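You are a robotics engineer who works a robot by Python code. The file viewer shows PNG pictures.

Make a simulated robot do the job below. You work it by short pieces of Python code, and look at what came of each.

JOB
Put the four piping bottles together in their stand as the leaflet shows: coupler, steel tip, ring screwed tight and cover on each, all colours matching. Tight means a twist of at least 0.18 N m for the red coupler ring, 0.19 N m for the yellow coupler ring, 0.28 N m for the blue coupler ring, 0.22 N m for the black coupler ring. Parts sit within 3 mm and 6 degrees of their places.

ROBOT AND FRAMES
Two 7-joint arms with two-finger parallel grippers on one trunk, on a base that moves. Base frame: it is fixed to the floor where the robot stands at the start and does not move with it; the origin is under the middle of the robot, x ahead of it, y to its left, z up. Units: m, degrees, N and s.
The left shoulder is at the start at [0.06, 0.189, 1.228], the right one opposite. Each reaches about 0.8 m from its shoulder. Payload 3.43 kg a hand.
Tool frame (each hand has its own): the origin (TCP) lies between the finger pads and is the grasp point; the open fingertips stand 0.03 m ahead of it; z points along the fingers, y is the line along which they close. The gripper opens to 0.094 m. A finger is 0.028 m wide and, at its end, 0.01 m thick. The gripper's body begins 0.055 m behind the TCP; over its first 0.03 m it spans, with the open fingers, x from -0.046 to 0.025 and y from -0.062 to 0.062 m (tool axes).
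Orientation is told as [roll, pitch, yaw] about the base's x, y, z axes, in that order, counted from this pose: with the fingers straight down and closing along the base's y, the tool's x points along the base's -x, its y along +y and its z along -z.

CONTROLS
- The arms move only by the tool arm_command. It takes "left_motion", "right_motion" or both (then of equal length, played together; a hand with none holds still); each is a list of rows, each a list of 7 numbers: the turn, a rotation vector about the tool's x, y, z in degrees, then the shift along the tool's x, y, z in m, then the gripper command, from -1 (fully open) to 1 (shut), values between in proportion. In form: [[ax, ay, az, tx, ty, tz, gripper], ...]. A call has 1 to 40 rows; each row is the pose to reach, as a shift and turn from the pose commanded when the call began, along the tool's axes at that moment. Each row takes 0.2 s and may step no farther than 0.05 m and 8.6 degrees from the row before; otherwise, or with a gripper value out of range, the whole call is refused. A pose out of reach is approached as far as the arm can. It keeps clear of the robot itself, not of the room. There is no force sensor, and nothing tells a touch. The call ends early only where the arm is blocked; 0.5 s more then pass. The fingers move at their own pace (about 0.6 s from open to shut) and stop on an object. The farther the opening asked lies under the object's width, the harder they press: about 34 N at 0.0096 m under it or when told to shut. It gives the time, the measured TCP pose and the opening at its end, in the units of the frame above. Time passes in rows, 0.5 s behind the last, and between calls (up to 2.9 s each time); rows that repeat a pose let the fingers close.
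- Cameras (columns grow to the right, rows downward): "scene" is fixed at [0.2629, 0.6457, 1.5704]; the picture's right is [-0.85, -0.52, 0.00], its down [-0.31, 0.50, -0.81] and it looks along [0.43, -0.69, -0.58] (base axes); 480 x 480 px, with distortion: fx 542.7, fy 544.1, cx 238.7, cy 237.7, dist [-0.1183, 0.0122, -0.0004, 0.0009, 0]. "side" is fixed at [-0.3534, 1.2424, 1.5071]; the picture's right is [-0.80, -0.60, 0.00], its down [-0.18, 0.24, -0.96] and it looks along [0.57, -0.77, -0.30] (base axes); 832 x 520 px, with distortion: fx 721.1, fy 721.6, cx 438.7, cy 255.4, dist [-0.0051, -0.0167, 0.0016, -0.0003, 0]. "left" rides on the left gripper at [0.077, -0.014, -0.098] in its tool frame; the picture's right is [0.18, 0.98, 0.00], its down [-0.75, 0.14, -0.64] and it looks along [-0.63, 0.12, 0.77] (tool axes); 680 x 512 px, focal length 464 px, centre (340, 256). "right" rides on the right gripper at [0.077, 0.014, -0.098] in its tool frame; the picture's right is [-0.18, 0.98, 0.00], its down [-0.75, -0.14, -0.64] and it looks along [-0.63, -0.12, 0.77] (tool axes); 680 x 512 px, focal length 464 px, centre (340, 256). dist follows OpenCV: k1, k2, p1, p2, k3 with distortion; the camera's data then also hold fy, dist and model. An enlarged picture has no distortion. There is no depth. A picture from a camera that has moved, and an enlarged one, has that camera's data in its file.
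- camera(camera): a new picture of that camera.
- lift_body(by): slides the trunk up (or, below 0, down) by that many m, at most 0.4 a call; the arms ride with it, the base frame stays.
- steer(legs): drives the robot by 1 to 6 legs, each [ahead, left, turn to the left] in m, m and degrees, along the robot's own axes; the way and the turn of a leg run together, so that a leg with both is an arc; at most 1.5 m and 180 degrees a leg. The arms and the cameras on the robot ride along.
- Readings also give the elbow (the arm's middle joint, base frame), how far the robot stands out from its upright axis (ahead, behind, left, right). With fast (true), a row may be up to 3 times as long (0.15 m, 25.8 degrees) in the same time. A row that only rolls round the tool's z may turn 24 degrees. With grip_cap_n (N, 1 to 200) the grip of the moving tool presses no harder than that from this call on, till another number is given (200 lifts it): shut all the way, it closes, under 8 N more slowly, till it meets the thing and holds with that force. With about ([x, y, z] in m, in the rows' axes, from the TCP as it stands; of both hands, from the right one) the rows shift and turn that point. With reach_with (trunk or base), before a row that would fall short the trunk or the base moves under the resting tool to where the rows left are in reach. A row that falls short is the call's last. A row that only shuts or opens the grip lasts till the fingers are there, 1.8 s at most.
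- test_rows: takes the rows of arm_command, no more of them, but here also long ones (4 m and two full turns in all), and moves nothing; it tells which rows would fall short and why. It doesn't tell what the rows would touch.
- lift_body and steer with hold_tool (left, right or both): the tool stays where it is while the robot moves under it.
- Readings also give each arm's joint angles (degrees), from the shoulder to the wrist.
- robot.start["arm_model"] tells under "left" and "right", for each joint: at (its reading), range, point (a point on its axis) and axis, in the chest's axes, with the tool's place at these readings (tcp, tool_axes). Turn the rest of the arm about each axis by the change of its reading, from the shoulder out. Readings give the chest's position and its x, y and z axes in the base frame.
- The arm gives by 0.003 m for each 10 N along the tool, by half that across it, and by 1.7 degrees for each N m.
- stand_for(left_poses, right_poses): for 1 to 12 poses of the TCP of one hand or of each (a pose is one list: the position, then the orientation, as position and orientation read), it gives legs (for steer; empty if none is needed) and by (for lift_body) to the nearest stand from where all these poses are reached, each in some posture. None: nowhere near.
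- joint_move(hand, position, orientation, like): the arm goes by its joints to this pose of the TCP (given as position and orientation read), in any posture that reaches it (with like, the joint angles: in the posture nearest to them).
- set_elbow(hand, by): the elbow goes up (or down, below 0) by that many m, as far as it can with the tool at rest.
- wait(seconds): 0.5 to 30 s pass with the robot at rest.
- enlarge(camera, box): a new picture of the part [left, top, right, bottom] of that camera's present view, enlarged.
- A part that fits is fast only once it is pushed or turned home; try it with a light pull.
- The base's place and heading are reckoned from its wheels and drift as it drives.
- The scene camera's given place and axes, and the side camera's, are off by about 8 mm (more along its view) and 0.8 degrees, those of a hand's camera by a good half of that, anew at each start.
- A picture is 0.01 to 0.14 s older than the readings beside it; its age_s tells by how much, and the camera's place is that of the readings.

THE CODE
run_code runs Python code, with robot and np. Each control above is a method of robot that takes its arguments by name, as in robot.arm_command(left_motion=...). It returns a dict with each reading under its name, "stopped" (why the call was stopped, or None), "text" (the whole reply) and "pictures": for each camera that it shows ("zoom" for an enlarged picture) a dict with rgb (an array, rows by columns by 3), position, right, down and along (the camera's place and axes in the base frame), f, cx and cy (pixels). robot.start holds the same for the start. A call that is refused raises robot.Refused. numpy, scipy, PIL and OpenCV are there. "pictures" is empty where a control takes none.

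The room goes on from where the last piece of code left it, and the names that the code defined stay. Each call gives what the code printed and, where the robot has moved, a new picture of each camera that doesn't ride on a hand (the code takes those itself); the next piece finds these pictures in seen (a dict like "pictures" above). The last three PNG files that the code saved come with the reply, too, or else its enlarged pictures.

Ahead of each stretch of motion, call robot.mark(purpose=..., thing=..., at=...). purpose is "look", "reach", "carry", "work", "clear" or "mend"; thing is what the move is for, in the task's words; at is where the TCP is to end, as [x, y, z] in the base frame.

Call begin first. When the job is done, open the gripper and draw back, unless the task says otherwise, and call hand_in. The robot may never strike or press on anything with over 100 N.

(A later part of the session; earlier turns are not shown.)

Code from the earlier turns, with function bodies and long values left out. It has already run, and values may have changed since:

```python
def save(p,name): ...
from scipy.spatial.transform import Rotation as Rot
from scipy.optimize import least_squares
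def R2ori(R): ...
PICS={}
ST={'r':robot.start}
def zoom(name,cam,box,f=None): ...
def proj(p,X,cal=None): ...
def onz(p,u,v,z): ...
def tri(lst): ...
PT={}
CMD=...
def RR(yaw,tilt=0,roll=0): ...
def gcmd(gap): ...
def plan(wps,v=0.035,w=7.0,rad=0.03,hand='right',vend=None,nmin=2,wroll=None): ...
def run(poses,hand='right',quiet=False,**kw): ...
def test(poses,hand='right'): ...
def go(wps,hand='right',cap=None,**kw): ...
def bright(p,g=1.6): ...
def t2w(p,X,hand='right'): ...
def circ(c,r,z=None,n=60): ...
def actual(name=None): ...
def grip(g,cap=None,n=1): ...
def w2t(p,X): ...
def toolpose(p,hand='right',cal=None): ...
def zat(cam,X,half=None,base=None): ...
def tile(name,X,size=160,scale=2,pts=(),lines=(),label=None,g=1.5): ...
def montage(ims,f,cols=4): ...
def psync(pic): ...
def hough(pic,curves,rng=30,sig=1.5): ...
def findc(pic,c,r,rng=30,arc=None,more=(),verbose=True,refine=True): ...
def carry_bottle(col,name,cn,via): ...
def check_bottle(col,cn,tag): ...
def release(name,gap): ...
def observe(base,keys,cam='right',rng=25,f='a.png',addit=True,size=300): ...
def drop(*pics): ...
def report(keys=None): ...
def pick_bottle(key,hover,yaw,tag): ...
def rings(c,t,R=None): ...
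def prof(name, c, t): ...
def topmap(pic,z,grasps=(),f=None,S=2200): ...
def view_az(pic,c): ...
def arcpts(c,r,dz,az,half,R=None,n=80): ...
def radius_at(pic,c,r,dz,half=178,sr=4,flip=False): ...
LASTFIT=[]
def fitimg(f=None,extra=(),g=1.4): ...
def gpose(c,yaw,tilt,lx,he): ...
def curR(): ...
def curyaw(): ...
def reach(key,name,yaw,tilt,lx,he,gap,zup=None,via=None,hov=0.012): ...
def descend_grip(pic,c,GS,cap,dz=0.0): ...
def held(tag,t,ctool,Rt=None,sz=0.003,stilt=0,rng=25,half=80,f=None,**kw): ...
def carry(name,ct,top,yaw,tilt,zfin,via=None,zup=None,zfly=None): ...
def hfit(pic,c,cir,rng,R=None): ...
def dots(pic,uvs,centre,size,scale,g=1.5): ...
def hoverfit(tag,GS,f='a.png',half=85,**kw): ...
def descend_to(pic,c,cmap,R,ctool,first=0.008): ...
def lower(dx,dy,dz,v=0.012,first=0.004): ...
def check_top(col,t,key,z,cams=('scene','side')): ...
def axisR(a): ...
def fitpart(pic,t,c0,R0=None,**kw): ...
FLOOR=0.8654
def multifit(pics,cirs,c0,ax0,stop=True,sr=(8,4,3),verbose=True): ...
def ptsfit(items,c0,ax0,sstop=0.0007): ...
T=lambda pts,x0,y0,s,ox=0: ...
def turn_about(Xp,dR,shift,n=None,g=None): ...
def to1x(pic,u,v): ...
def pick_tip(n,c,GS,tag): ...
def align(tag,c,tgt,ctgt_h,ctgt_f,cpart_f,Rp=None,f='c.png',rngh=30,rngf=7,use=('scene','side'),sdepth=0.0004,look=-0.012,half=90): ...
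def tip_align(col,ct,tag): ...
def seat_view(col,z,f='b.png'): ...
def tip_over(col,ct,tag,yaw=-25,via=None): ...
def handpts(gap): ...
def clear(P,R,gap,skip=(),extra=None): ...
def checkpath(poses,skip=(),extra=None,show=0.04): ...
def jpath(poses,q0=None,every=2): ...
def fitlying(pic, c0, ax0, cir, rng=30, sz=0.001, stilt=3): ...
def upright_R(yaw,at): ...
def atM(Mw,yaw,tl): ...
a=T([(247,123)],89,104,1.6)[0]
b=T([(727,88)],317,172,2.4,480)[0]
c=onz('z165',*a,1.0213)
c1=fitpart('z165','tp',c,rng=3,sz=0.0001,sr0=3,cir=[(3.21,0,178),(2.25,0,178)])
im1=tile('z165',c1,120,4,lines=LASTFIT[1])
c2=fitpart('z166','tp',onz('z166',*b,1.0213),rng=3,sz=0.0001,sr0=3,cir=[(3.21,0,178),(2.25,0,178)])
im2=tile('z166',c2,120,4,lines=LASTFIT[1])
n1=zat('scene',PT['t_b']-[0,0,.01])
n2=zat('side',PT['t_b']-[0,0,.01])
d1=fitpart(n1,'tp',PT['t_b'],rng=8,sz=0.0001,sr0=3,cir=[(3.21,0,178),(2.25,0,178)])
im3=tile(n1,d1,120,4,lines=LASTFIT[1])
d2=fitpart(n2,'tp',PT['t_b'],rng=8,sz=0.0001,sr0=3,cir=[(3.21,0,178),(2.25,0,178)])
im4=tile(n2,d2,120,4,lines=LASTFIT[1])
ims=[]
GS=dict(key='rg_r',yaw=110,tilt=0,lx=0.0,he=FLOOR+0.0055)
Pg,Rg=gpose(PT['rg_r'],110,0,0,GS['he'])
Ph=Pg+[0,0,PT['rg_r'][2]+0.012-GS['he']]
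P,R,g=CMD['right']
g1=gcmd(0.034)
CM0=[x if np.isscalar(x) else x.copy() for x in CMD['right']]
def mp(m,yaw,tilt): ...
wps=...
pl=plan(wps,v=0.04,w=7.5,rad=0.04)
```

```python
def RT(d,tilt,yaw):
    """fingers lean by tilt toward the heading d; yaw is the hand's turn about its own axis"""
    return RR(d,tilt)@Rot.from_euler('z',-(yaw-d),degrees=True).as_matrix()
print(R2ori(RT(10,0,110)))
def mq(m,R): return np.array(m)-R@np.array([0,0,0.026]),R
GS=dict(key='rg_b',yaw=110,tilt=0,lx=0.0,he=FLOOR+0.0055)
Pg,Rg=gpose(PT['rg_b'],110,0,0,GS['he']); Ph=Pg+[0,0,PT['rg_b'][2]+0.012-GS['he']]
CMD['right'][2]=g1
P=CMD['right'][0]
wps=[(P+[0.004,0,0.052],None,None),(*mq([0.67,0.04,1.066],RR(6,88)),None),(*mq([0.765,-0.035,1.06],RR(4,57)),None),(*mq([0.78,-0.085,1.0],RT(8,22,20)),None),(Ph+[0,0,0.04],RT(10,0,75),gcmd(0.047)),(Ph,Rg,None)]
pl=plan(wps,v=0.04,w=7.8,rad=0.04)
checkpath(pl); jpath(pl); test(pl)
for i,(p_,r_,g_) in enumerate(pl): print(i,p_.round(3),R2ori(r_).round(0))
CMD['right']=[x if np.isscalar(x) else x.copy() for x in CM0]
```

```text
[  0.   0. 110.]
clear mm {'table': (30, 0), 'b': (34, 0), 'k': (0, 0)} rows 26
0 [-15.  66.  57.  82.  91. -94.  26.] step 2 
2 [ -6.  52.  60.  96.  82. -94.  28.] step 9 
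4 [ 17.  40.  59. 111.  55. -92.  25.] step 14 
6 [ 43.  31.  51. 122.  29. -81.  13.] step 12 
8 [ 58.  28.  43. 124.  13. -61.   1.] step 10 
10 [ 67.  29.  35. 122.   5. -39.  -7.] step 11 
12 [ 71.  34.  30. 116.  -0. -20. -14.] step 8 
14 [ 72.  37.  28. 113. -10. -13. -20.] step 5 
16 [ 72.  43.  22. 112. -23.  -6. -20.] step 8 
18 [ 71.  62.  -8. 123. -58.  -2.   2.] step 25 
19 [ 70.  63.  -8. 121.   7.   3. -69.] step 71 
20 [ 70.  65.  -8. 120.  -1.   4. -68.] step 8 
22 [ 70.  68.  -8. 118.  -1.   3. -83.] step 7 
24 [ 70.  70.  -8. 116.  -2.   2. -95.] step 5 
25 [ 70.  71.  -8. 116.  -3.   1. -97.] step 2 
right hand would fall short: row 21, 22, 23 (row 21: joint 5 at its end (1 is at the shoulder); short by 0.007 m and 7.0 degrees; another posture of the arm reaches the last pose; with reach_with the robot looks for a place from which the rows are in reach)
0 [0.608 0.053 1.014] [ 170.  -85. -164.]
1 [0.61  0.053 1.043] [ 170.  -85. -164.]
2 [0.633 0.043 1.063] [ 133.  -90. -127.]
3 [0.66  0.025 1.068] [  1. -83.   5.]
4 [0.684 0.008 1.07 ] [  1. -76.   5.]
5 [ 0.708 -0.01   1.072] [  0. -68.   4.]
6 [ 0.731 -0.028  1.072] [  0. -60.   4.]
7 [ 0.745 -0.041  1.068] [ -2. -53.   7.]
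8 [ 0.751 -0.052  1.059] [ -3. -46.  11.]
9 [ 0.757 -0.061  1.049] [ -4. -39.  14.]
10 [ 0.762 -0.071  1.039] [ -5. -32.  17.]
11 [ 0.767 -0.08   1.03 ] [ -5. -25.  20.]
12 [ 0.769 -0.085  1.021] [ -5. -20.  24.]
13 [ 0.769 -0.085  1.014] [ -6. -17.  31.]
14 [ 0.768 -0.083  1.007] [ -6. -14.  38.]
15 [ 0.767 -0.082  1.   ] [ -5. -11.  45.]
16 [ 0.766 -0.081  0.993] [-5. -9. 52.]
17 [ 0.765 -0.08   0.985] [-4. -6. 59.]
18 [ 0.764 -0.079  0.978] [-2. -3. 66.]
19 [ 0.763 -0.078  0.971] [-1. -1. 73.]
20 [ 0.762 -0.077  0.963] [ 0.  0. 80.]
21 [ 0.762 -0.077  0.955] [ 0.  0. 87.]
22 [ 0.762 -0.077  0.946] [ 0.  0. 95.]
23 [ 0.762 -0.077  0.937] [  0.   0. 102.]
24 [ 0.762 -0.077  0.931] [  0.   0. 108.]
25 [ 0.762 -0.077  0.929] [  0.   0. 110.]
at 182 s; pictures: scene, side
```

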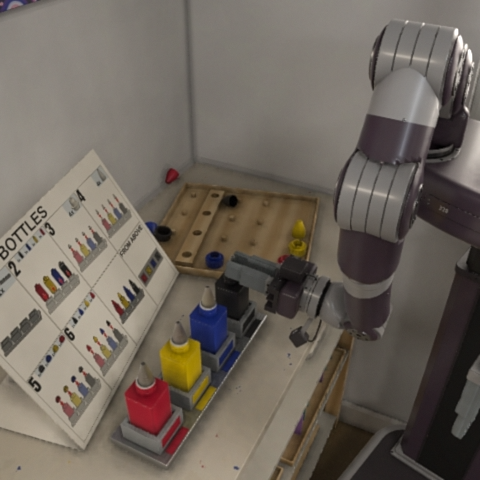

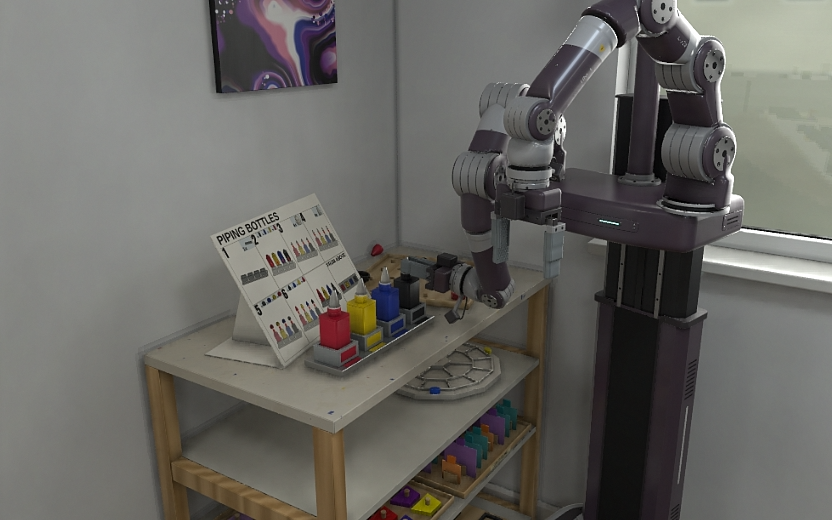

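```python
release('steel tip on the black bottle',0.034)
P=CMD['right'][0]
wps=[(P+[0.004,0,0.052],None,None),(*mq([0.67,0.04,1.066],RR(6,88)),None),(*mq([0.765,-0.035,1.06],RR(4,57)),None),(*mq([0.78,-0.085,1.0],RT(2,21,8)),gcmd(0.047))]
pl=plan(wps,v=0.04,w=7.8,rad=0.04)
checkpath(pl); test(pl)
robot.mark(purpose='reach',thing='blue coupler ring',at=[float(v) for v in Pg])
run(pl)
actual('v1'); save(bright(PICS['v1'],1.4),'a.png')
montage(check_top('k','tp','t_k',1.0213),'b.png')
```

```text
t 183.0 cmd [0.607  0.0531 1.0047] [ 169.6  -85.3 -163.7] err mm [-0.5 -1.7  0.3] deg [-0.21  0.15  0.13] gap 0.0345 q [-14.9, 68.1, 57.4, 80.1, 91.5, -94.3, 26.4] cz 1.3094
clear mm {'table': (31, 0), 'b': (34, 0), 'k': (0, 0)} rows 13
every row is in reach
t 186.9 cmd [ 0.7707 -0.0853  1.0243] [ -2.3 -20.9   8.4] err mm [-1.7 -0.8 -0.6] deg [0.08 0.09 0.21] gap 0.0468 q [70.0, 32.4, 30.1, 116.7, 8.4, -20.1, -6.0] cz 1.3107
z176 tp [0.6331 0.0548 1.0213] d mm [-0.47 -1.18 -0.  ] tilt [-0.  0.] med px 0.97 inl 0.59
at 187 s; pictures: scene, side, a.png, b.png
```

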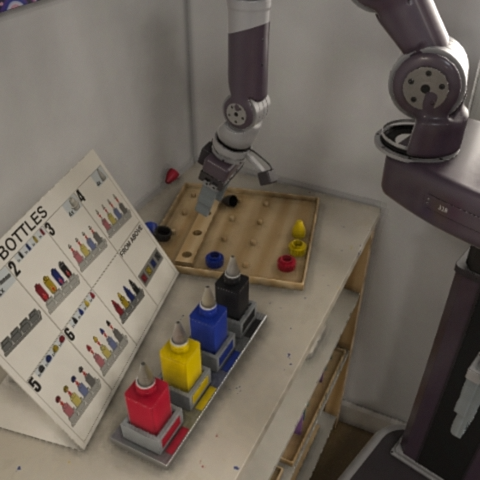

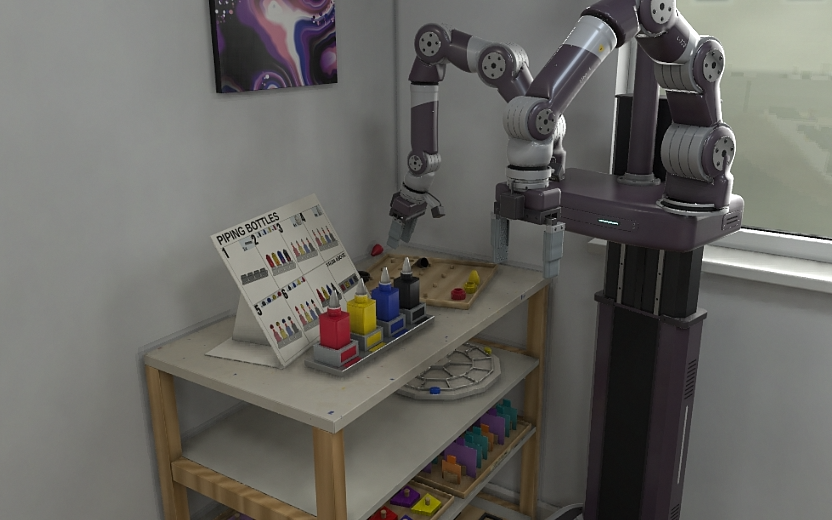

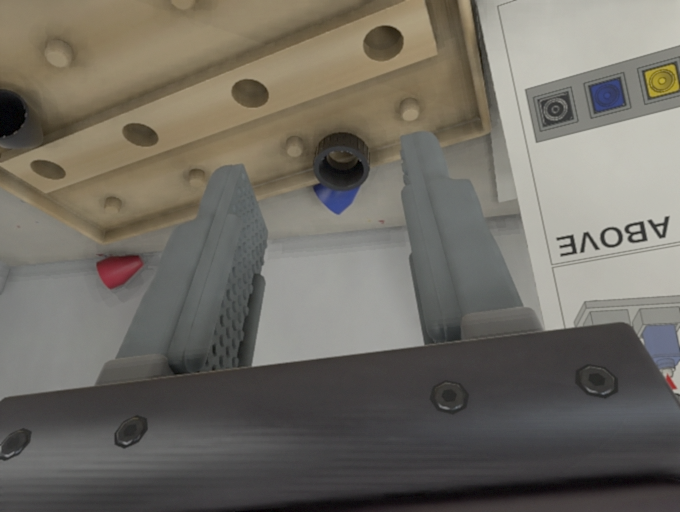

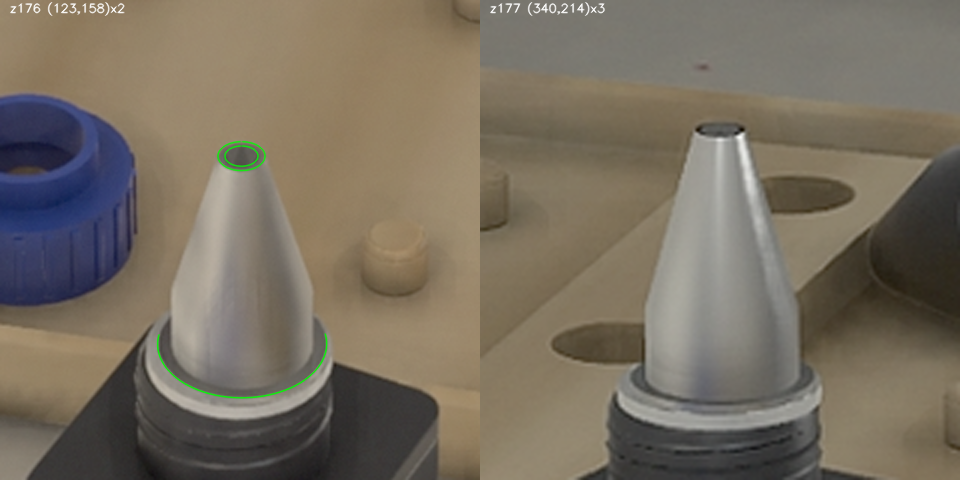

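```python
zoom('kr1','right',[280,125,410,223]); zoom('rc1','right',[65,230,178,315]); zoom('kc1','right',[0,75,113,160])
save(bright(PICS['kr1'],1.7),'a.png'); save(bright(PICS['rc1'],1.4),'b.png')
n1=zat('scene',[0.915,-0.08,0.88],30); n2=zat('side',[0.915,-0.08,0.88],52)
montage([tile(n1,[0.915,-0.08,0.88],400,1.5,g=1.7),tile(n2,[0.915,-0.08,0.88],300,2,g=1.7)],'c.png')
print(n1,n2, ST['r']['right_elbow'])
```

```text
z178 z179 [0.6582, -0.095, 1.4849]
at 187 s; pictures: a.png, b.png, c.png
```

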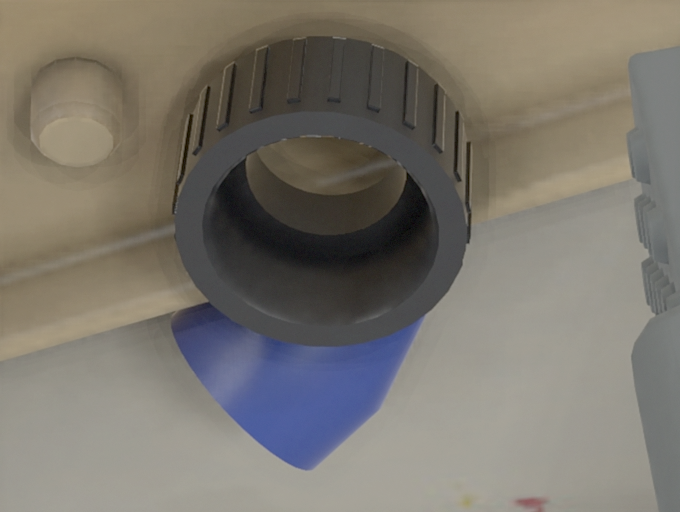

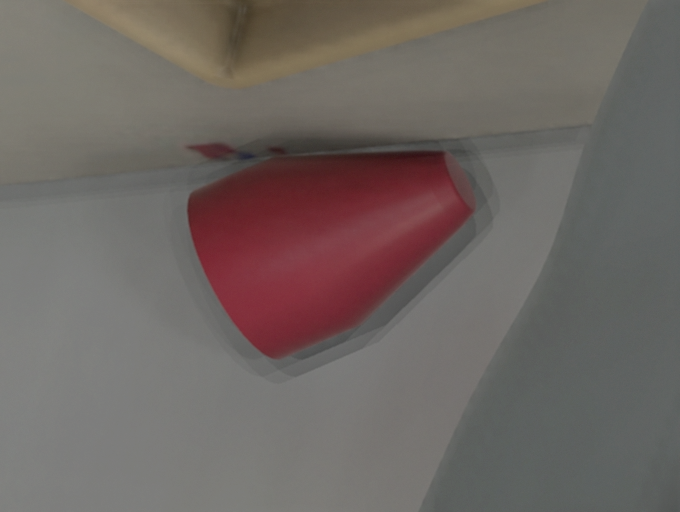

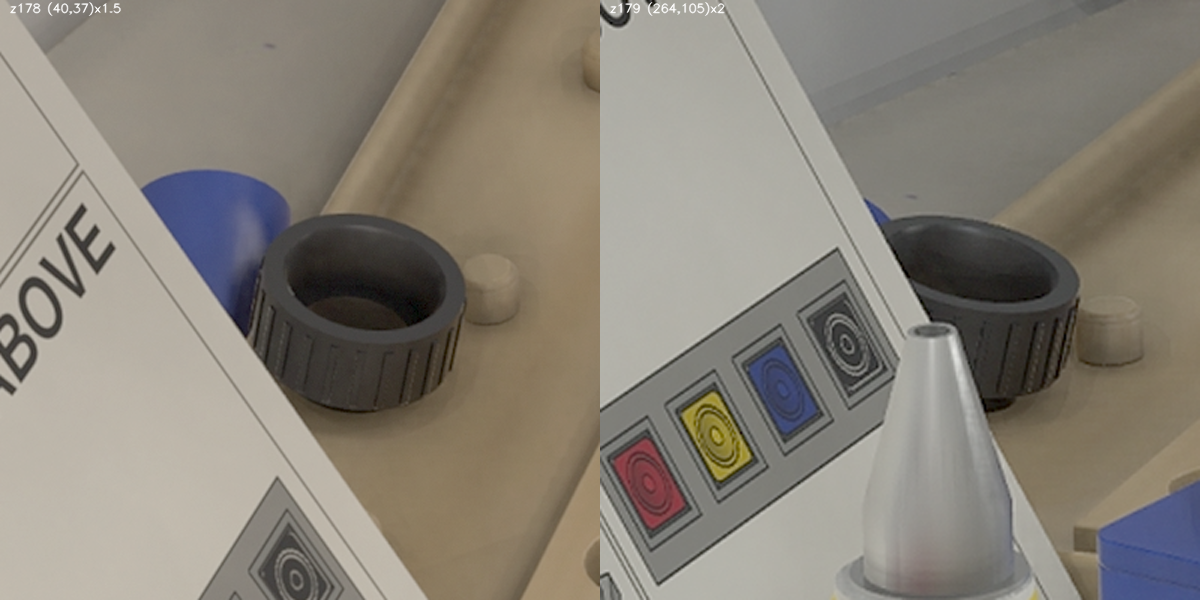

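```python
hp_o=[(320,111),(240,133),(190,182),(175,228),(200,295),(260,335),(325,346),(400,330),(452,284),(467,232),(440,162),(385,122)]
sp_o=T([(360,214),(300,224),(266,255),(268,290),(310,327),(385,346),(440,334),(465,296),(450,258),(410,226)],40,37,1.5)
dp_o=T([(930,215),(1000,222),(1055,248),(1080,285),(1060,313),(1010,323),(950,316)],264,105,2,600)
ck,Rk,st=ptsfit([('kr1',18.48,-21.3,hp_o),('z178',18.48,-21.3,sp_o),('z179',18.48,-21.3,dp_o)],np.array([0.905,-0.078,0.87]),[0.3,0.1,-0.95])
print('mouth',ck-Rk[:,2]*0.0213,'tilt',np.degrees(np.arccos(-Rk[2,2])),'dir of mouth lean',np.degrees(np.arctan2(-Rk[1,2],-Rk[0,2])))
montage([tile('kr1',ck-Rk[:,2]*.012,480,1,lines=rings(ck-st,'rg',Rk)),tile('z178',ck-Rk[:,2]*.012,240,2,lines=rings(ck,'rg',Rk)),tile('z179',ck-Rk[:,2]*.012,240,2,lines=rings(ck,'rg',Rk))],'a.png')
KR=(ck.copy(),Rk.copy())
P=CMD['right'][0]
for d,yw in ((10,110),(-5,110),(20,110),(10,65)):
    Pg,Rg=gpose(PT['rg_b'],yw,0,0,GS['he']); Ph=Pg+[0,0,PT['rg_b'][2]+0.012-GS['he']]
    pl=plan([(Ph+[0.004,-0.003,0.06],RT(d,4,yw*0.45),None),(Ph,Rg,None)],v=0.04,w=8,rad=0.04)
    print(d,yw); test(pl)
jpath(pl,every=1)
```

```text
c [ 0.9068 -0.0821  0.8674] axis [ 0.2375  0.0472 -0.9702] stop [-1.72 -1.38 -0.46] rms 1.82
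mouth [ 0.9018 -0.0831  0.888 ] tilt 14.01375295851535 dir of mouth lean -168.7568366191034
10 110
every row is in reach
-5 110
every row is in reach
20 110
every row is in reach
10 65
every row is in reach
0 [ 70.  34.  30. 116.   9. -18.  -8.] step 2 
1 [ 70.  36.  28. 114.   7. -13. -11.] step 5 
2 [ 70.  39.  26. 111.   5.  -7. -15.] step 7 
3 [ 70.  39.  29. 104.  -4.   1. -12.] step 9 
4 [ 70.  42.  29. 101.   1.   4. -24.] step 12 
5 [ 70.  44.  30.  99.   3.   5. -34.] step 10 
6 [ 70.  46.  30.  97.   3.   5. -42.] step 8 
7 [ 70.  49.  30.  95.   2.   5. -48.] step 6 
8 [ 70.  51.  30.  93.  -0.   6. -52.] step 4 
9 [ 70.  51.  30.  93.  -1.   6. -54.] step 1
at 187 s; pictures: scene, side, a.png
```

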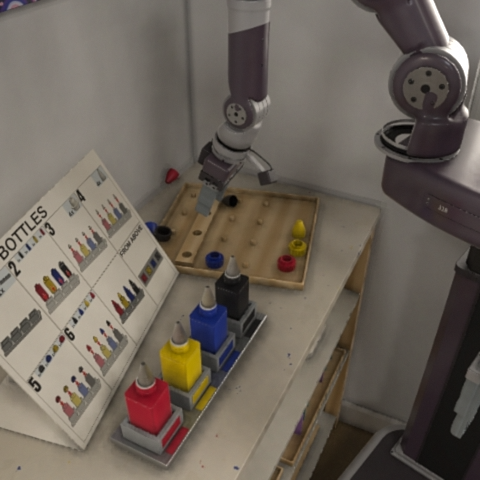

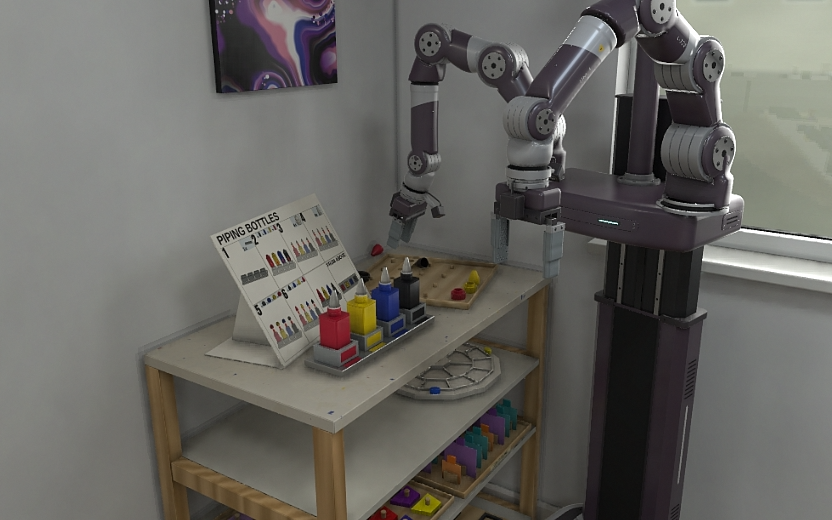

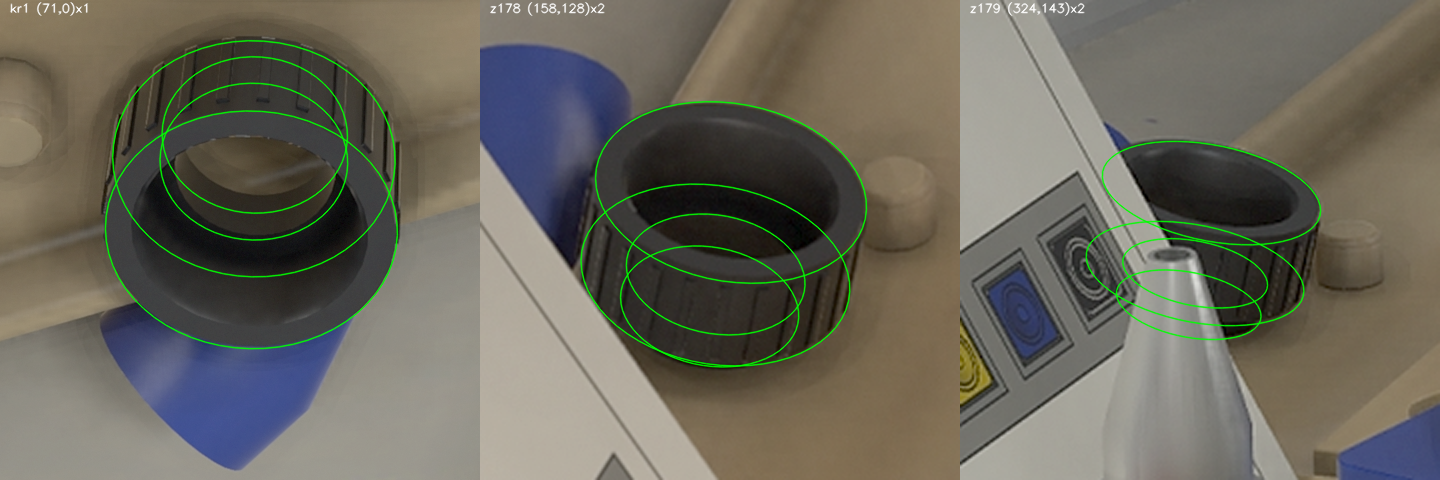

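```python
GS=dict(key='rg_b',yaw=110,tilt=0,lx=0.0,he=FLOOR+0.0055)
Pg,Rg=gpose(PT['rg_b'],110,0,0,GS['he']); Ph=Pg+[0,0,PT['rg_b'][2]+0.012-GS['he']]
pl=plan([(Ph+[0.004,-0.003,0.06],RT(10,4,50),None),(Ph,Rg,None)],v=0.04,w=8,rad=0.04)
checkpath(pl); run(pl)
n,c=hoverfit('v2',GS)
save(bright(PICS['v2'],1.4),'b.png')
```

```text
clear mm {'table': (37, 15)} rows 16
t 190.4 cmd [ 0.7621 -0.0769  0.9288] [  0.   0. 110.] err mm [-2.5 -1.6  0.2] deg [ 0.14 -0.38 -0.1 ] gap 0.0468 q [70.1, 72.2, -11.2, 118.6, -44.6, -0.2, -54.9] cz 1.3107
z180 rg [ 0.7611 -0.0746  0.887 ] d mm [-0.97  2.39  0.12] tilt [ 0. -0.] med px 0.26 inl 0.93
at 190 s; pictures: scene, side, a.png, b.png
```

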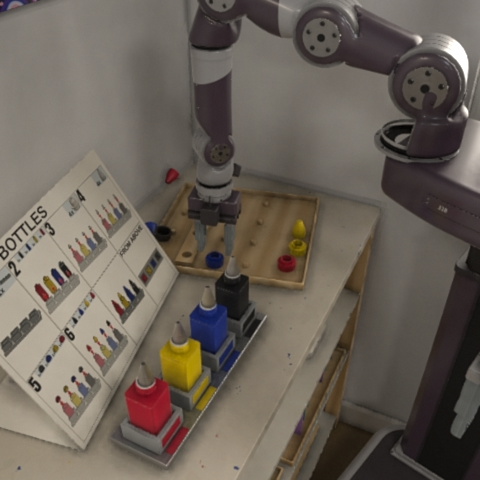

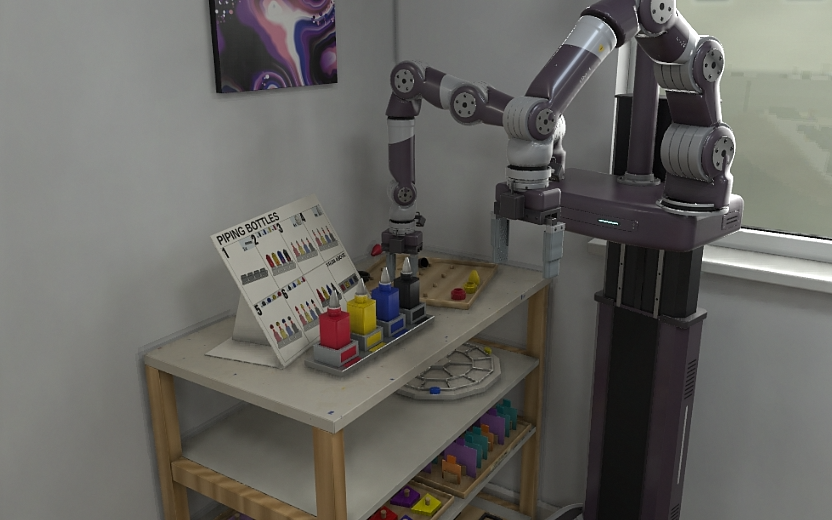

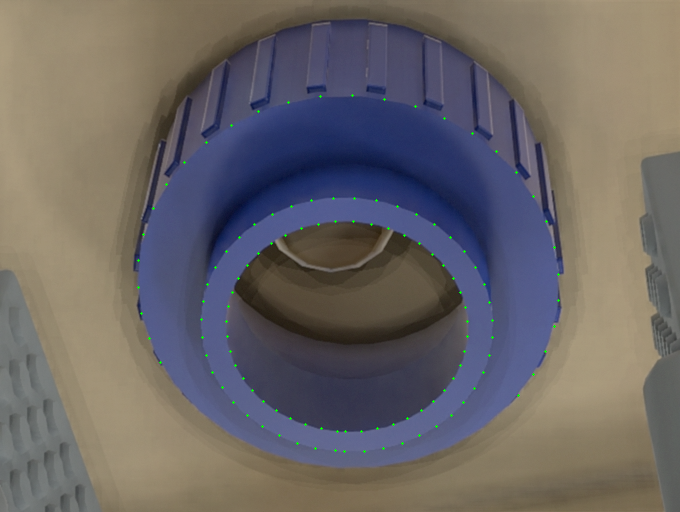

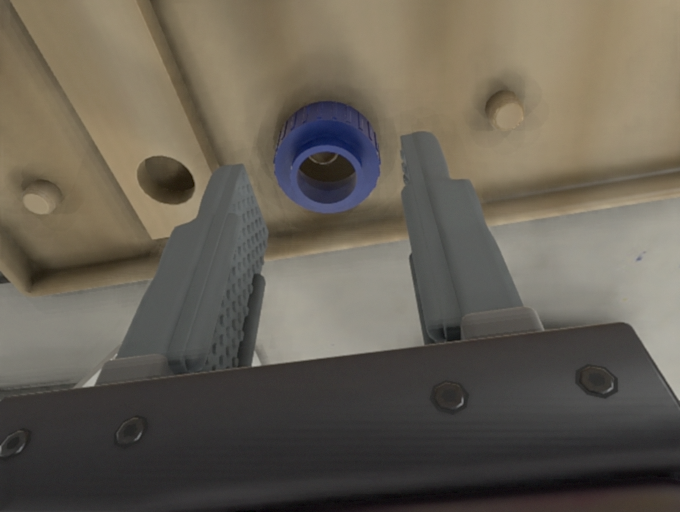

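```python
pts=np.array([onz(n,u,v,0.8734+c[2]-0.8868) for u,v in [(275,240),(287,255),(305,266),(333,270),(358,265),(378,251),(392,232)]])
s=least_squares(lambda x:np.linalg.norm(pts[:,:2]-x[:2],axis=1)-x[2],[*c[:2],0.005]); print(s.x, (s.x[:2]-c[:2])*1000, np.linalg.norm(s.x[:2]-c[:2])*1000, s.fun*1000)
print(ST['r']['right_elbow'])
```

```text
[ 0.7635 -0.0784  0.0058] [ 2.3779 -3.8184] 4.498319310549206 [-0.0687  0.0408  0.0801 -0.0308 -0.0139 -0.0708  0.0632]
[0.7216, -0.0848, 1.4023]
at 190 s; pictures: none, as the robot has not moved
```

```python
descend_grip(n,c,GS,20)
grip(1.0,20)
P=CMD['right'][0]
robot.mark(purpose='carry',thing='blue coupler ring',at=[0.6243,0.139,1.0115])
go([(P+[0,0,0.012],None,None)],v=0.01)
Rt=np.diag([-1.,1,-1])
n,c,ct=held('v3','rg',[0,0,0.014],Rt,stilt=2,f='a.png')
print(toolpose('v3')[1].T@LASTFIT[3][:,2])
save(bright(PICS['v3'],1.4),'b.png')
```

```text
move mm [  0.84   3.31 -28.08]
t 191.7 cmd [ 0.7621 -0.0769  0.9009] [  0.   0. 110.] err mm [-0.8  2.7 -1.2] deg [-0.1   0.28  0.1 ] gap 0.0468 q [69.5, 77.5, -11.5, 114.2, -45.2, 0.0, -53.9] cz 1.3107
t 192.5 cmd [ 0.7621 -0.0769  0.9009] [  0.   0. 110.] err mm [-0.3  2.9 -1. ] deg [-0.42  0.27  0.1 ] gap 0.0361 q [69.4, 77.6, -11.7, 114.2, -45.0, 0.3, -53.9] cz 1.3107
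t 193.6 cmd [ 0.7621 -0.0769  0.9129] [  0.   0. 110.] err mm [-0.1  1.4 -0.9] deg [-0.38  0.18  0.1 ] gap 0.0361 q [69.3, 75.7, -12.1, 116.2, -43.5, 0.4, -55.4] cz 1.3107
z181 rg [ 0.7625 -0.0745  0.8987] d mm [ 0.05 -0.17  0.84] tilt [0.2 0.1] med px 0.29 inl 0.88
in tool mm [ 0.18  0.01 13.16]
[ 0.0036 -0.     -1.    ]
at 194 s; pictures: scene, side, a.png, b.png
```

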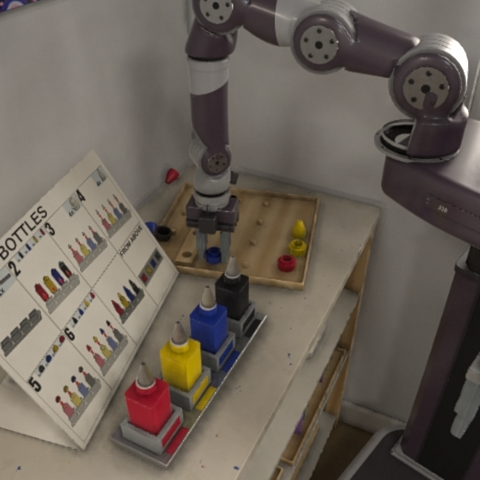

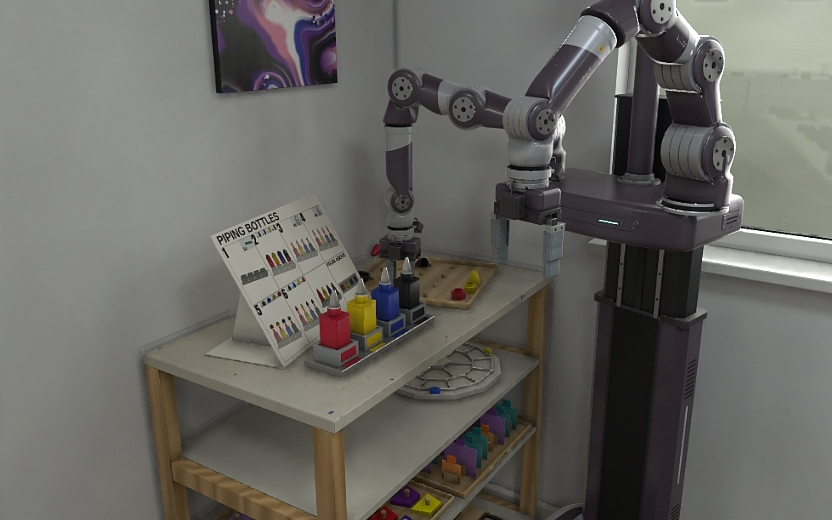

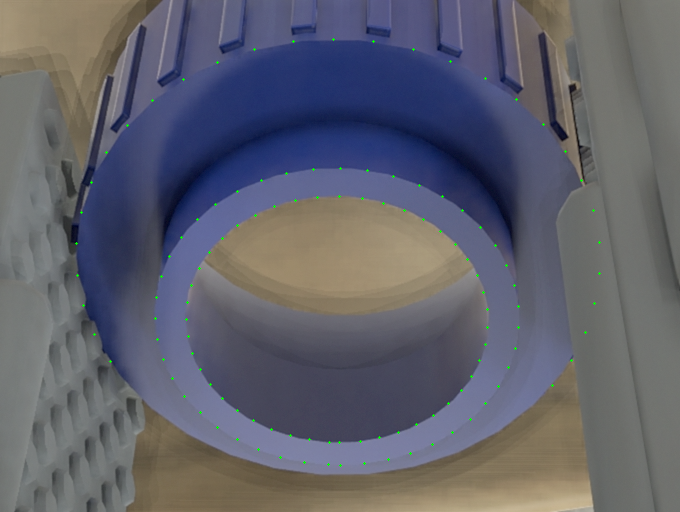

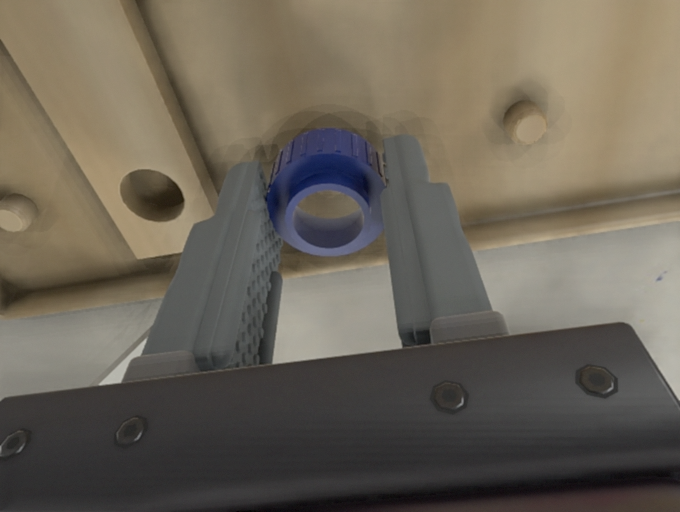

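```python
RG={'b':ct.copy()}
def ring_carry(col,ct,yaw1,via,zfly=1.075,ztop=1.0203,zup=0.05):
    P,R,g=CMD['right']; y0=curyaw(); 
    while y0<yaw1-300: y0+=360
    top=np.r_[PT['t_'+col][:2],ztop]; R1=RR(yaw1); Pt=top-R1@ct
    pts=[P+[0,0,zup]]+[np.array(v) for v in via]+[np.r_[Pt[:2],zfly],Pt+[0,0,0.004]]
    L=np.r_[0,np.cumsum([np.linalg.norm(b-a) for a,b in zip([P]+pts[:-1],pts)])]; fr=L[1:]/L[-1]
    fr=np.clip((fr-fr[0]*0.5)/(fr[-2]-fr[0]*0.5),0,1)
    wps=[(p,RR(y0+(yaw1-y0)*f),None) for p,f in zip(pts,fr)][:-1]+[(Pt,R1,None)]
    return plan(wps,v=0.035,w=8.2,rad=0.03),Pt
pl,Pt=ring_carry('b',ct,215,[(0.715,0.01,1.065)])
checkpath(pl,extra=[[0,0,0.035]]); jpath(pl); test(pl)
for i,(p_,r_,g_) in enumerate(pl): print(i,p_.round(4),R2ori(r_).round(0))
```

```text
clear mm {'table': (26, 0), 'y': (40, 16), 'b': (0, 14), 'k': (15, 11), 'trayparts': (0, 0)} rows 17
0 [ 70.  75. -12. 117.  -5.   1. -96.] step 41 
2 [  68.   66.  -13.  123.   -1.    4. -109.] step 6 
4 [  63.   60.  -14.  128.   -1.    6. -120.] step 5 
6 [  57.   54.  -15.  132.   -0.   10. -130.] step 5 
8 [  50.   50.  -16.  134.   -0.   13. -139.] step 4 
10 [  42.   49.  -16.  134.   -0.   13. -146.] step 4 
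12 [  33.   49.  -17.  133.   -0.   14. -154.] step 4 
14 [  27.   51.  -17.  131.   -0.   15. -161.] step 3 
16 [  27.   56.  -16.  129.   -0.   11. -161.] step 1 
every row is in reach
0 [ 0.7621 -0.0769  0.9213] [  0.   0. 111.]
1 [ 0.7619 -0.0766  0.9462] [  0.   0. 115.]
2 [ 0.7578 -0.069   0.9717] [  0.   0. 122.]
3 [ 0.7498 -0.0543  0.9895] [  0.   0. 130.]
4 [ 0.7418 -0.0394  1.007 ] [  0.   0. 138.]
5 [ 0.7337 -0.0245  1.0245] [  0.   0. 146.]
6 [ 0.7256 -0.0096  1.042 ] [  0.   0. 154.]
7 [0.717  0.0058 1.058 ] [  0.   0. 162.]
8 [0.7052 0.0237 1.0659] [  0.   0. 169.]
9 [0.6912 0.0435 1.0676] [  0.   0. 177.]
10 [0.6771 0.0634 1.0692] [   0.    0. -175.]
11 [0.6631 0.0832 1.0707] [   0.    0. -167.]
12 [0.649  0.1031 1.0723] [   0.    0. -159.]
13 [0.6349 0.1229 1.0738] [   0.    0. -151.]
14 [0.6249 0.137  1.065 ] [   0.    0. -145.]
15 [0.6241 0.1382 1.0419] [   0.    0. -145.]
16 [0.6241 0.1382 1.0335] [   0.    0. -145.]
at 194 s; pictures: scene, side
```

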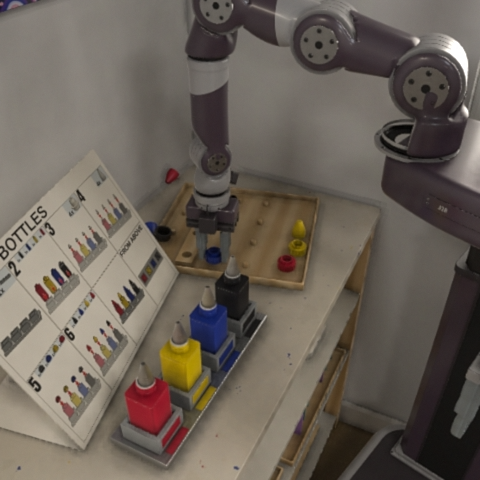

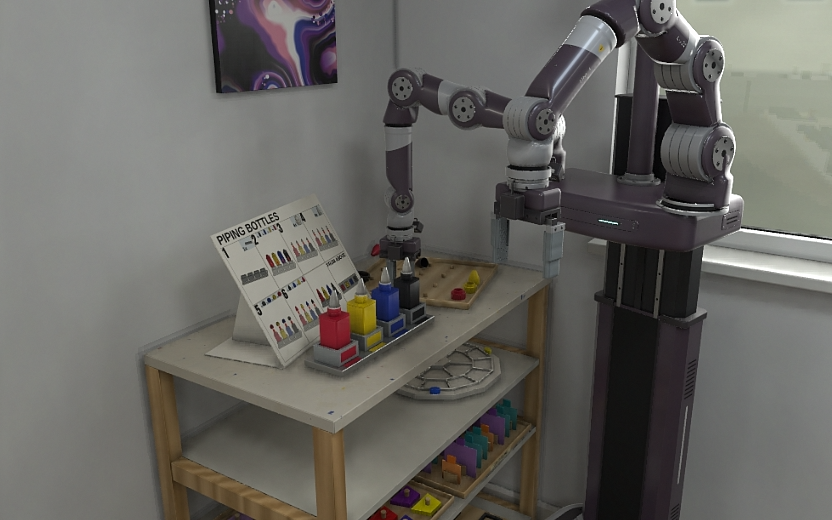

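```python
def ring_carry(col,ct,yaw1,via,zfly=1.08,ztop=1.0203,zup=0.05):
    P,R,g=CMD['right']; y0=curyaw()
    while y0<yaw1-300: y0+=360
    top=np.r_[PT['t_'+col][:2],ztop]; R1=RR(yaw1); Pt=top-R1@ct
    pts=[P+[0,0,zup]]+[np.array(v) for v in via]+[np.r_[Pt[:2],zfly]]
    L=np.r_[0,np.cumsum([np.linalg.norm(b-a) for a,b in zip([P]+pts[:-1],pts)])]; fr=L[1:]/L[-1]
    fr=np.clip((fr-fr[0]*0.5)/(1-fr[0]*0.5),0,1)
    wps=[(p,RR(y0+(yaw1-y0)*f),None) for p,f in zip(pts,fr)]
    pl=plan(wps,v=0.035,w=8.2,rad=0.03)
    pl[-1]=(pl[-1][0]-[0,0,0.004],R1,g); z0=pl[-1][0][2]
    for s in (0.2,0.48,0.76,0.94,1): pl.append((np.r_[Pt[:2],z0+(Pt[2]-z0)*s],R1,g))
    return pl,Pt
pl,Pt=ring_carry('b',ct,215,[(0.715,0.01,1.07)])
checkpath(pl,extra=[[0,0,0.035]],skip='b'); run(pl)
n,c,ct=held('v4','rg',RG['b'],Rt,stilt=1,sz=0.001,rng=10,f='a.png')
seat_view('b',1.0213)
```

```text
clear mm {'table': (26, 0), 'y': (40, 20), 'k': (18, 12), 'trayparts': (0, 0)} rows 21
t 198.2 cmd [0.6241 0.1382 1.0335] [   0.    0. -145.] err mm [-2.7  2.5 -0.2] deg [-0.06  0.08  0.2 ] gap 0.0361 q [26.4, 53.5, -11.0, 126.6, 0.1, 10.9, -161.1] cz 1.3097
z182 rg [0.6239 0.1413 1.0208] d mm [ 0.04  0.03 -0.01] tilt [-0.1  0.1] med px 0.49 inl 0.84
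in tool mm [ 0.22  0.01 13.17]
at 198 s; pictures: scene, side, a.png, b.png
```

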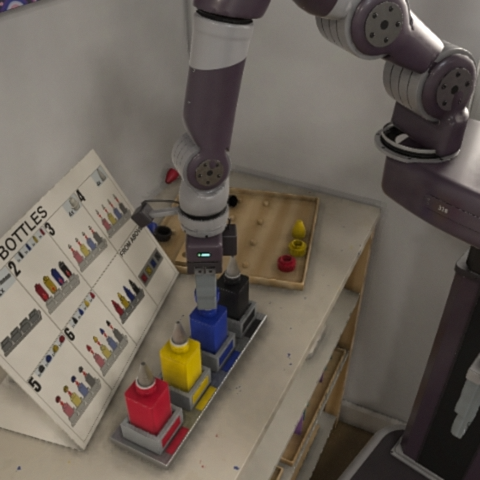

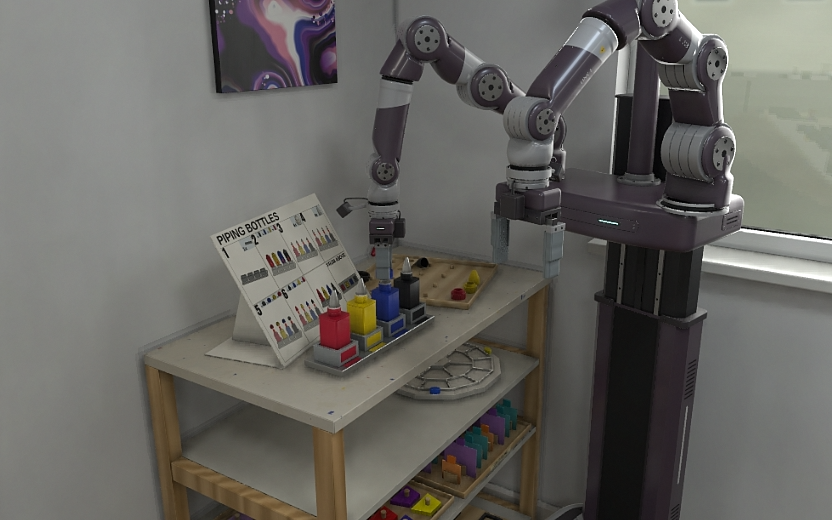

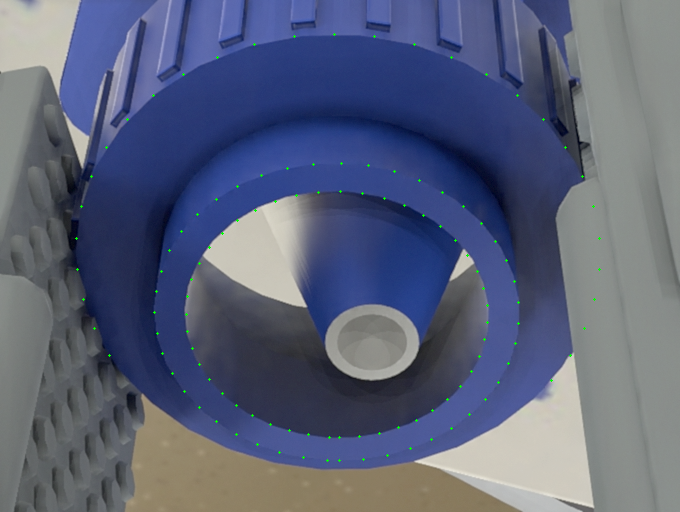

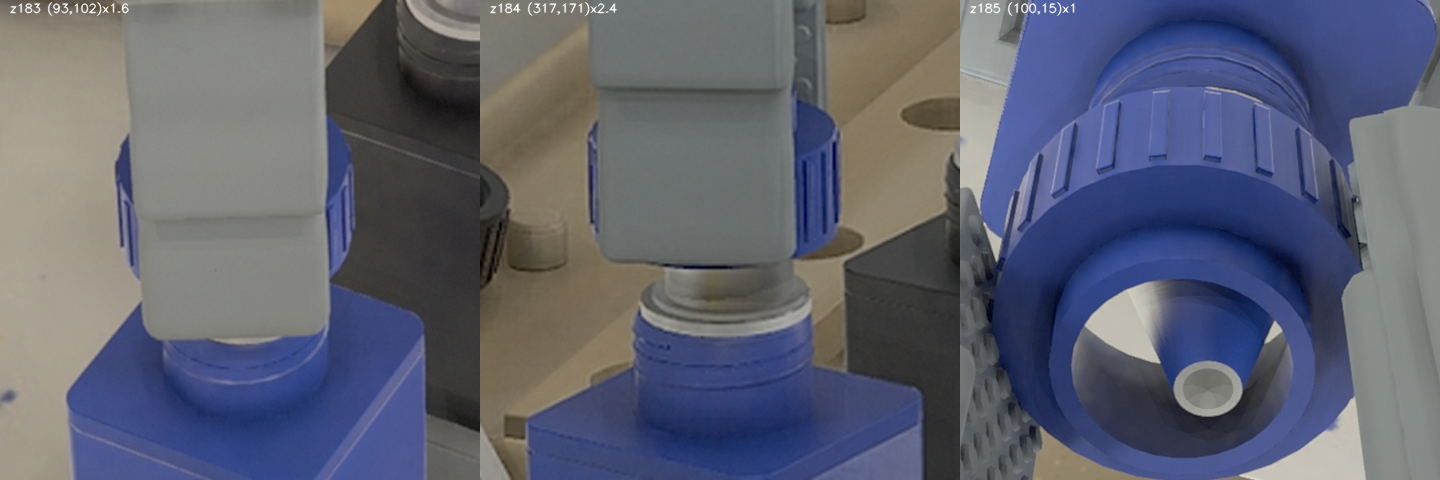

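```python
def ring_vs_tip(n,c,col,uv=None):
    c0=np.r_[c[:2],1.0213] if uv is None else onz(n,*uv,1.0213)
    t=fitpart(n,'tp',c0,rng=8 if uv else 60,sz=0.0001,sr0=4,cir=[(3.21,0,178),(2.25,0,178)])
    R=toolpose(n)[1]; print('ring-tip mm',((c-t)*1000).round(2),'in tool',((c-t)@R*1000).round(2)); return t
t=ring_vs_tip(n,c,'b',(372,342))
im0=fitimg()
# where the fixed cameras would see the ring with this offset
cw=PT['t_b']+(c-t)
ims=[tile('z183',cw-[0,0,.02],240,2.5,lines=rings(cw,'rg')+[circ(PT['t_b'],0.01295,-0.0513)]),tile('z184',cw-[0,0,.02],160,3.75,lines=rings(cw,'rg')+[circ(PT['t_b'],0.01295,-0.0513)])]
montage([im0]+ims,'a.png')
print(PT['t_b'],PT['c_b'],PT['n_b'])
```

```text
z182 tp [0.6235 0.1385 1.0213] d mm [-0.02  0.02  0.02] tilt [-0.  0.] med px 1.01 inl 0.5
ring-tip mm [ 0.37  2.8  -0.54] in tool [ 1.91 -2.08  0.54]
[0.6243 0.1383 1.0213] [0.6243 0.1397 1.0017] [0.6238 0.1404 0.9859]
at 198 s; pictures: none, as the robot has not moved
```

```python
montage([im0]+ims,'d.png'); print([i.shape for i in [im0]+ims])
```

```text
[(512, 680, 3), (600, 600, 3), (600, 600, 3)]
at 198 s; pictures: none, as the robot has not moved
```

```python
import os,time
print(os.getcwd(), [(f,round(time.time()-os.path.getmtime(f)),os.path.getsize(f)) for f in os.listdir('.') if f.endswith('.png')][:20])
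print(save, montage)
save(ims[0],'a.png'); save(ims[1],'b.png'); save(im0,'c.png')
```

```text
/workdir/runs/start0 [('a.png', 15, 984290), ('c.png', 125, 696882), ('d.png', 8, 984290), ('b.png', 27, 685930)]
<function save at 0x7f102c4c53a0> <function montage at 0x7f101b6194e0>
at 198 s; pictures: a.png, b.png, c.png
```

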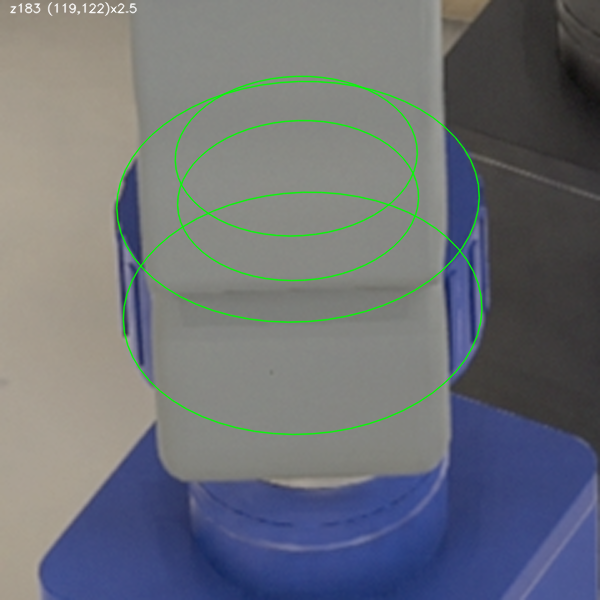

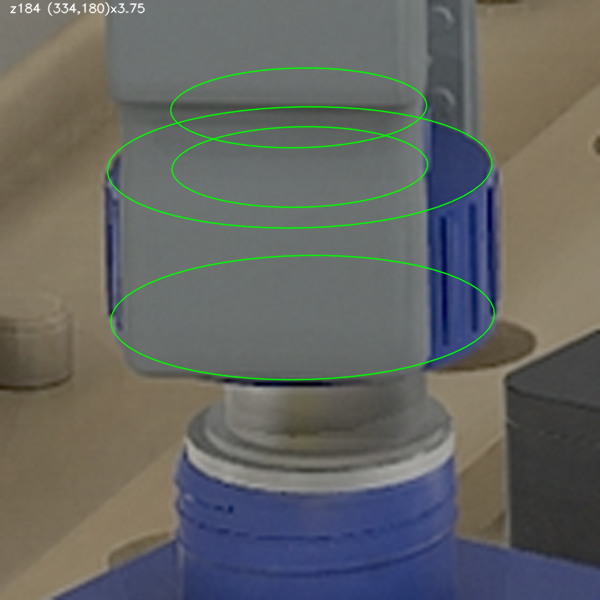

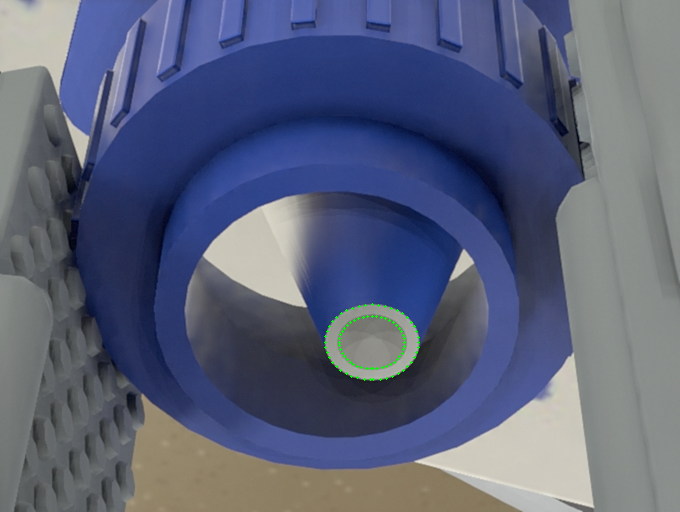

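```python
lower(0.0003,-0.00235,0.019,v=0.007,first=0.003)
def ring_state(tag,col,f='a.png',show=True,rng=10):
    actual(tag); c0=t2w(tag,RG[col]); n=zat('right',c0+[0,0,0.003],95,tag)
    c=fitpart(n,'rg',c0,toolpose(tag)[1]@Rt,rng=rng,sz=0.001,stilt=1,cir=[(10.31,0,60),(12.45,0,120),(18.48,-6,75)]); ct=w2t(n,c); cur=list(LASTFIT[1]); ax=toolpose(tag)[1].T@LASTFIT[3][:,2]
    print('ring in tool',(ct*1000).round(2),'axis',ax.round(3))
    return n,c,ct,cur
n,c,ct,cur=ring_state('v5','b'); fitimg('a.png')
seat_view('b',1.0213)
```

```text
t 199.6 cmd [0.6244 0.1358 1.0145] [   0.    0. -145.] err mm [-2.1  2.   3.6] deg [ 0.12 -0.16  0.3 ] gap 0.0361 q [26.6, 55.6, -10.0, 125.5, 0.5, 8.7, -161.7] cz 1.31
z186 rg [0.6234 0.139  1.0064] d mm [-0.08 -0.05 -0.01] tilt [ 0.2 -0. ] med px 0.27 inl 0.92
ring in tool [ 0.09  0.   13.17] axis [-0.003  0.002 -1.   ]
at 200 s; pictures: scene, side, a.png, b.png
```

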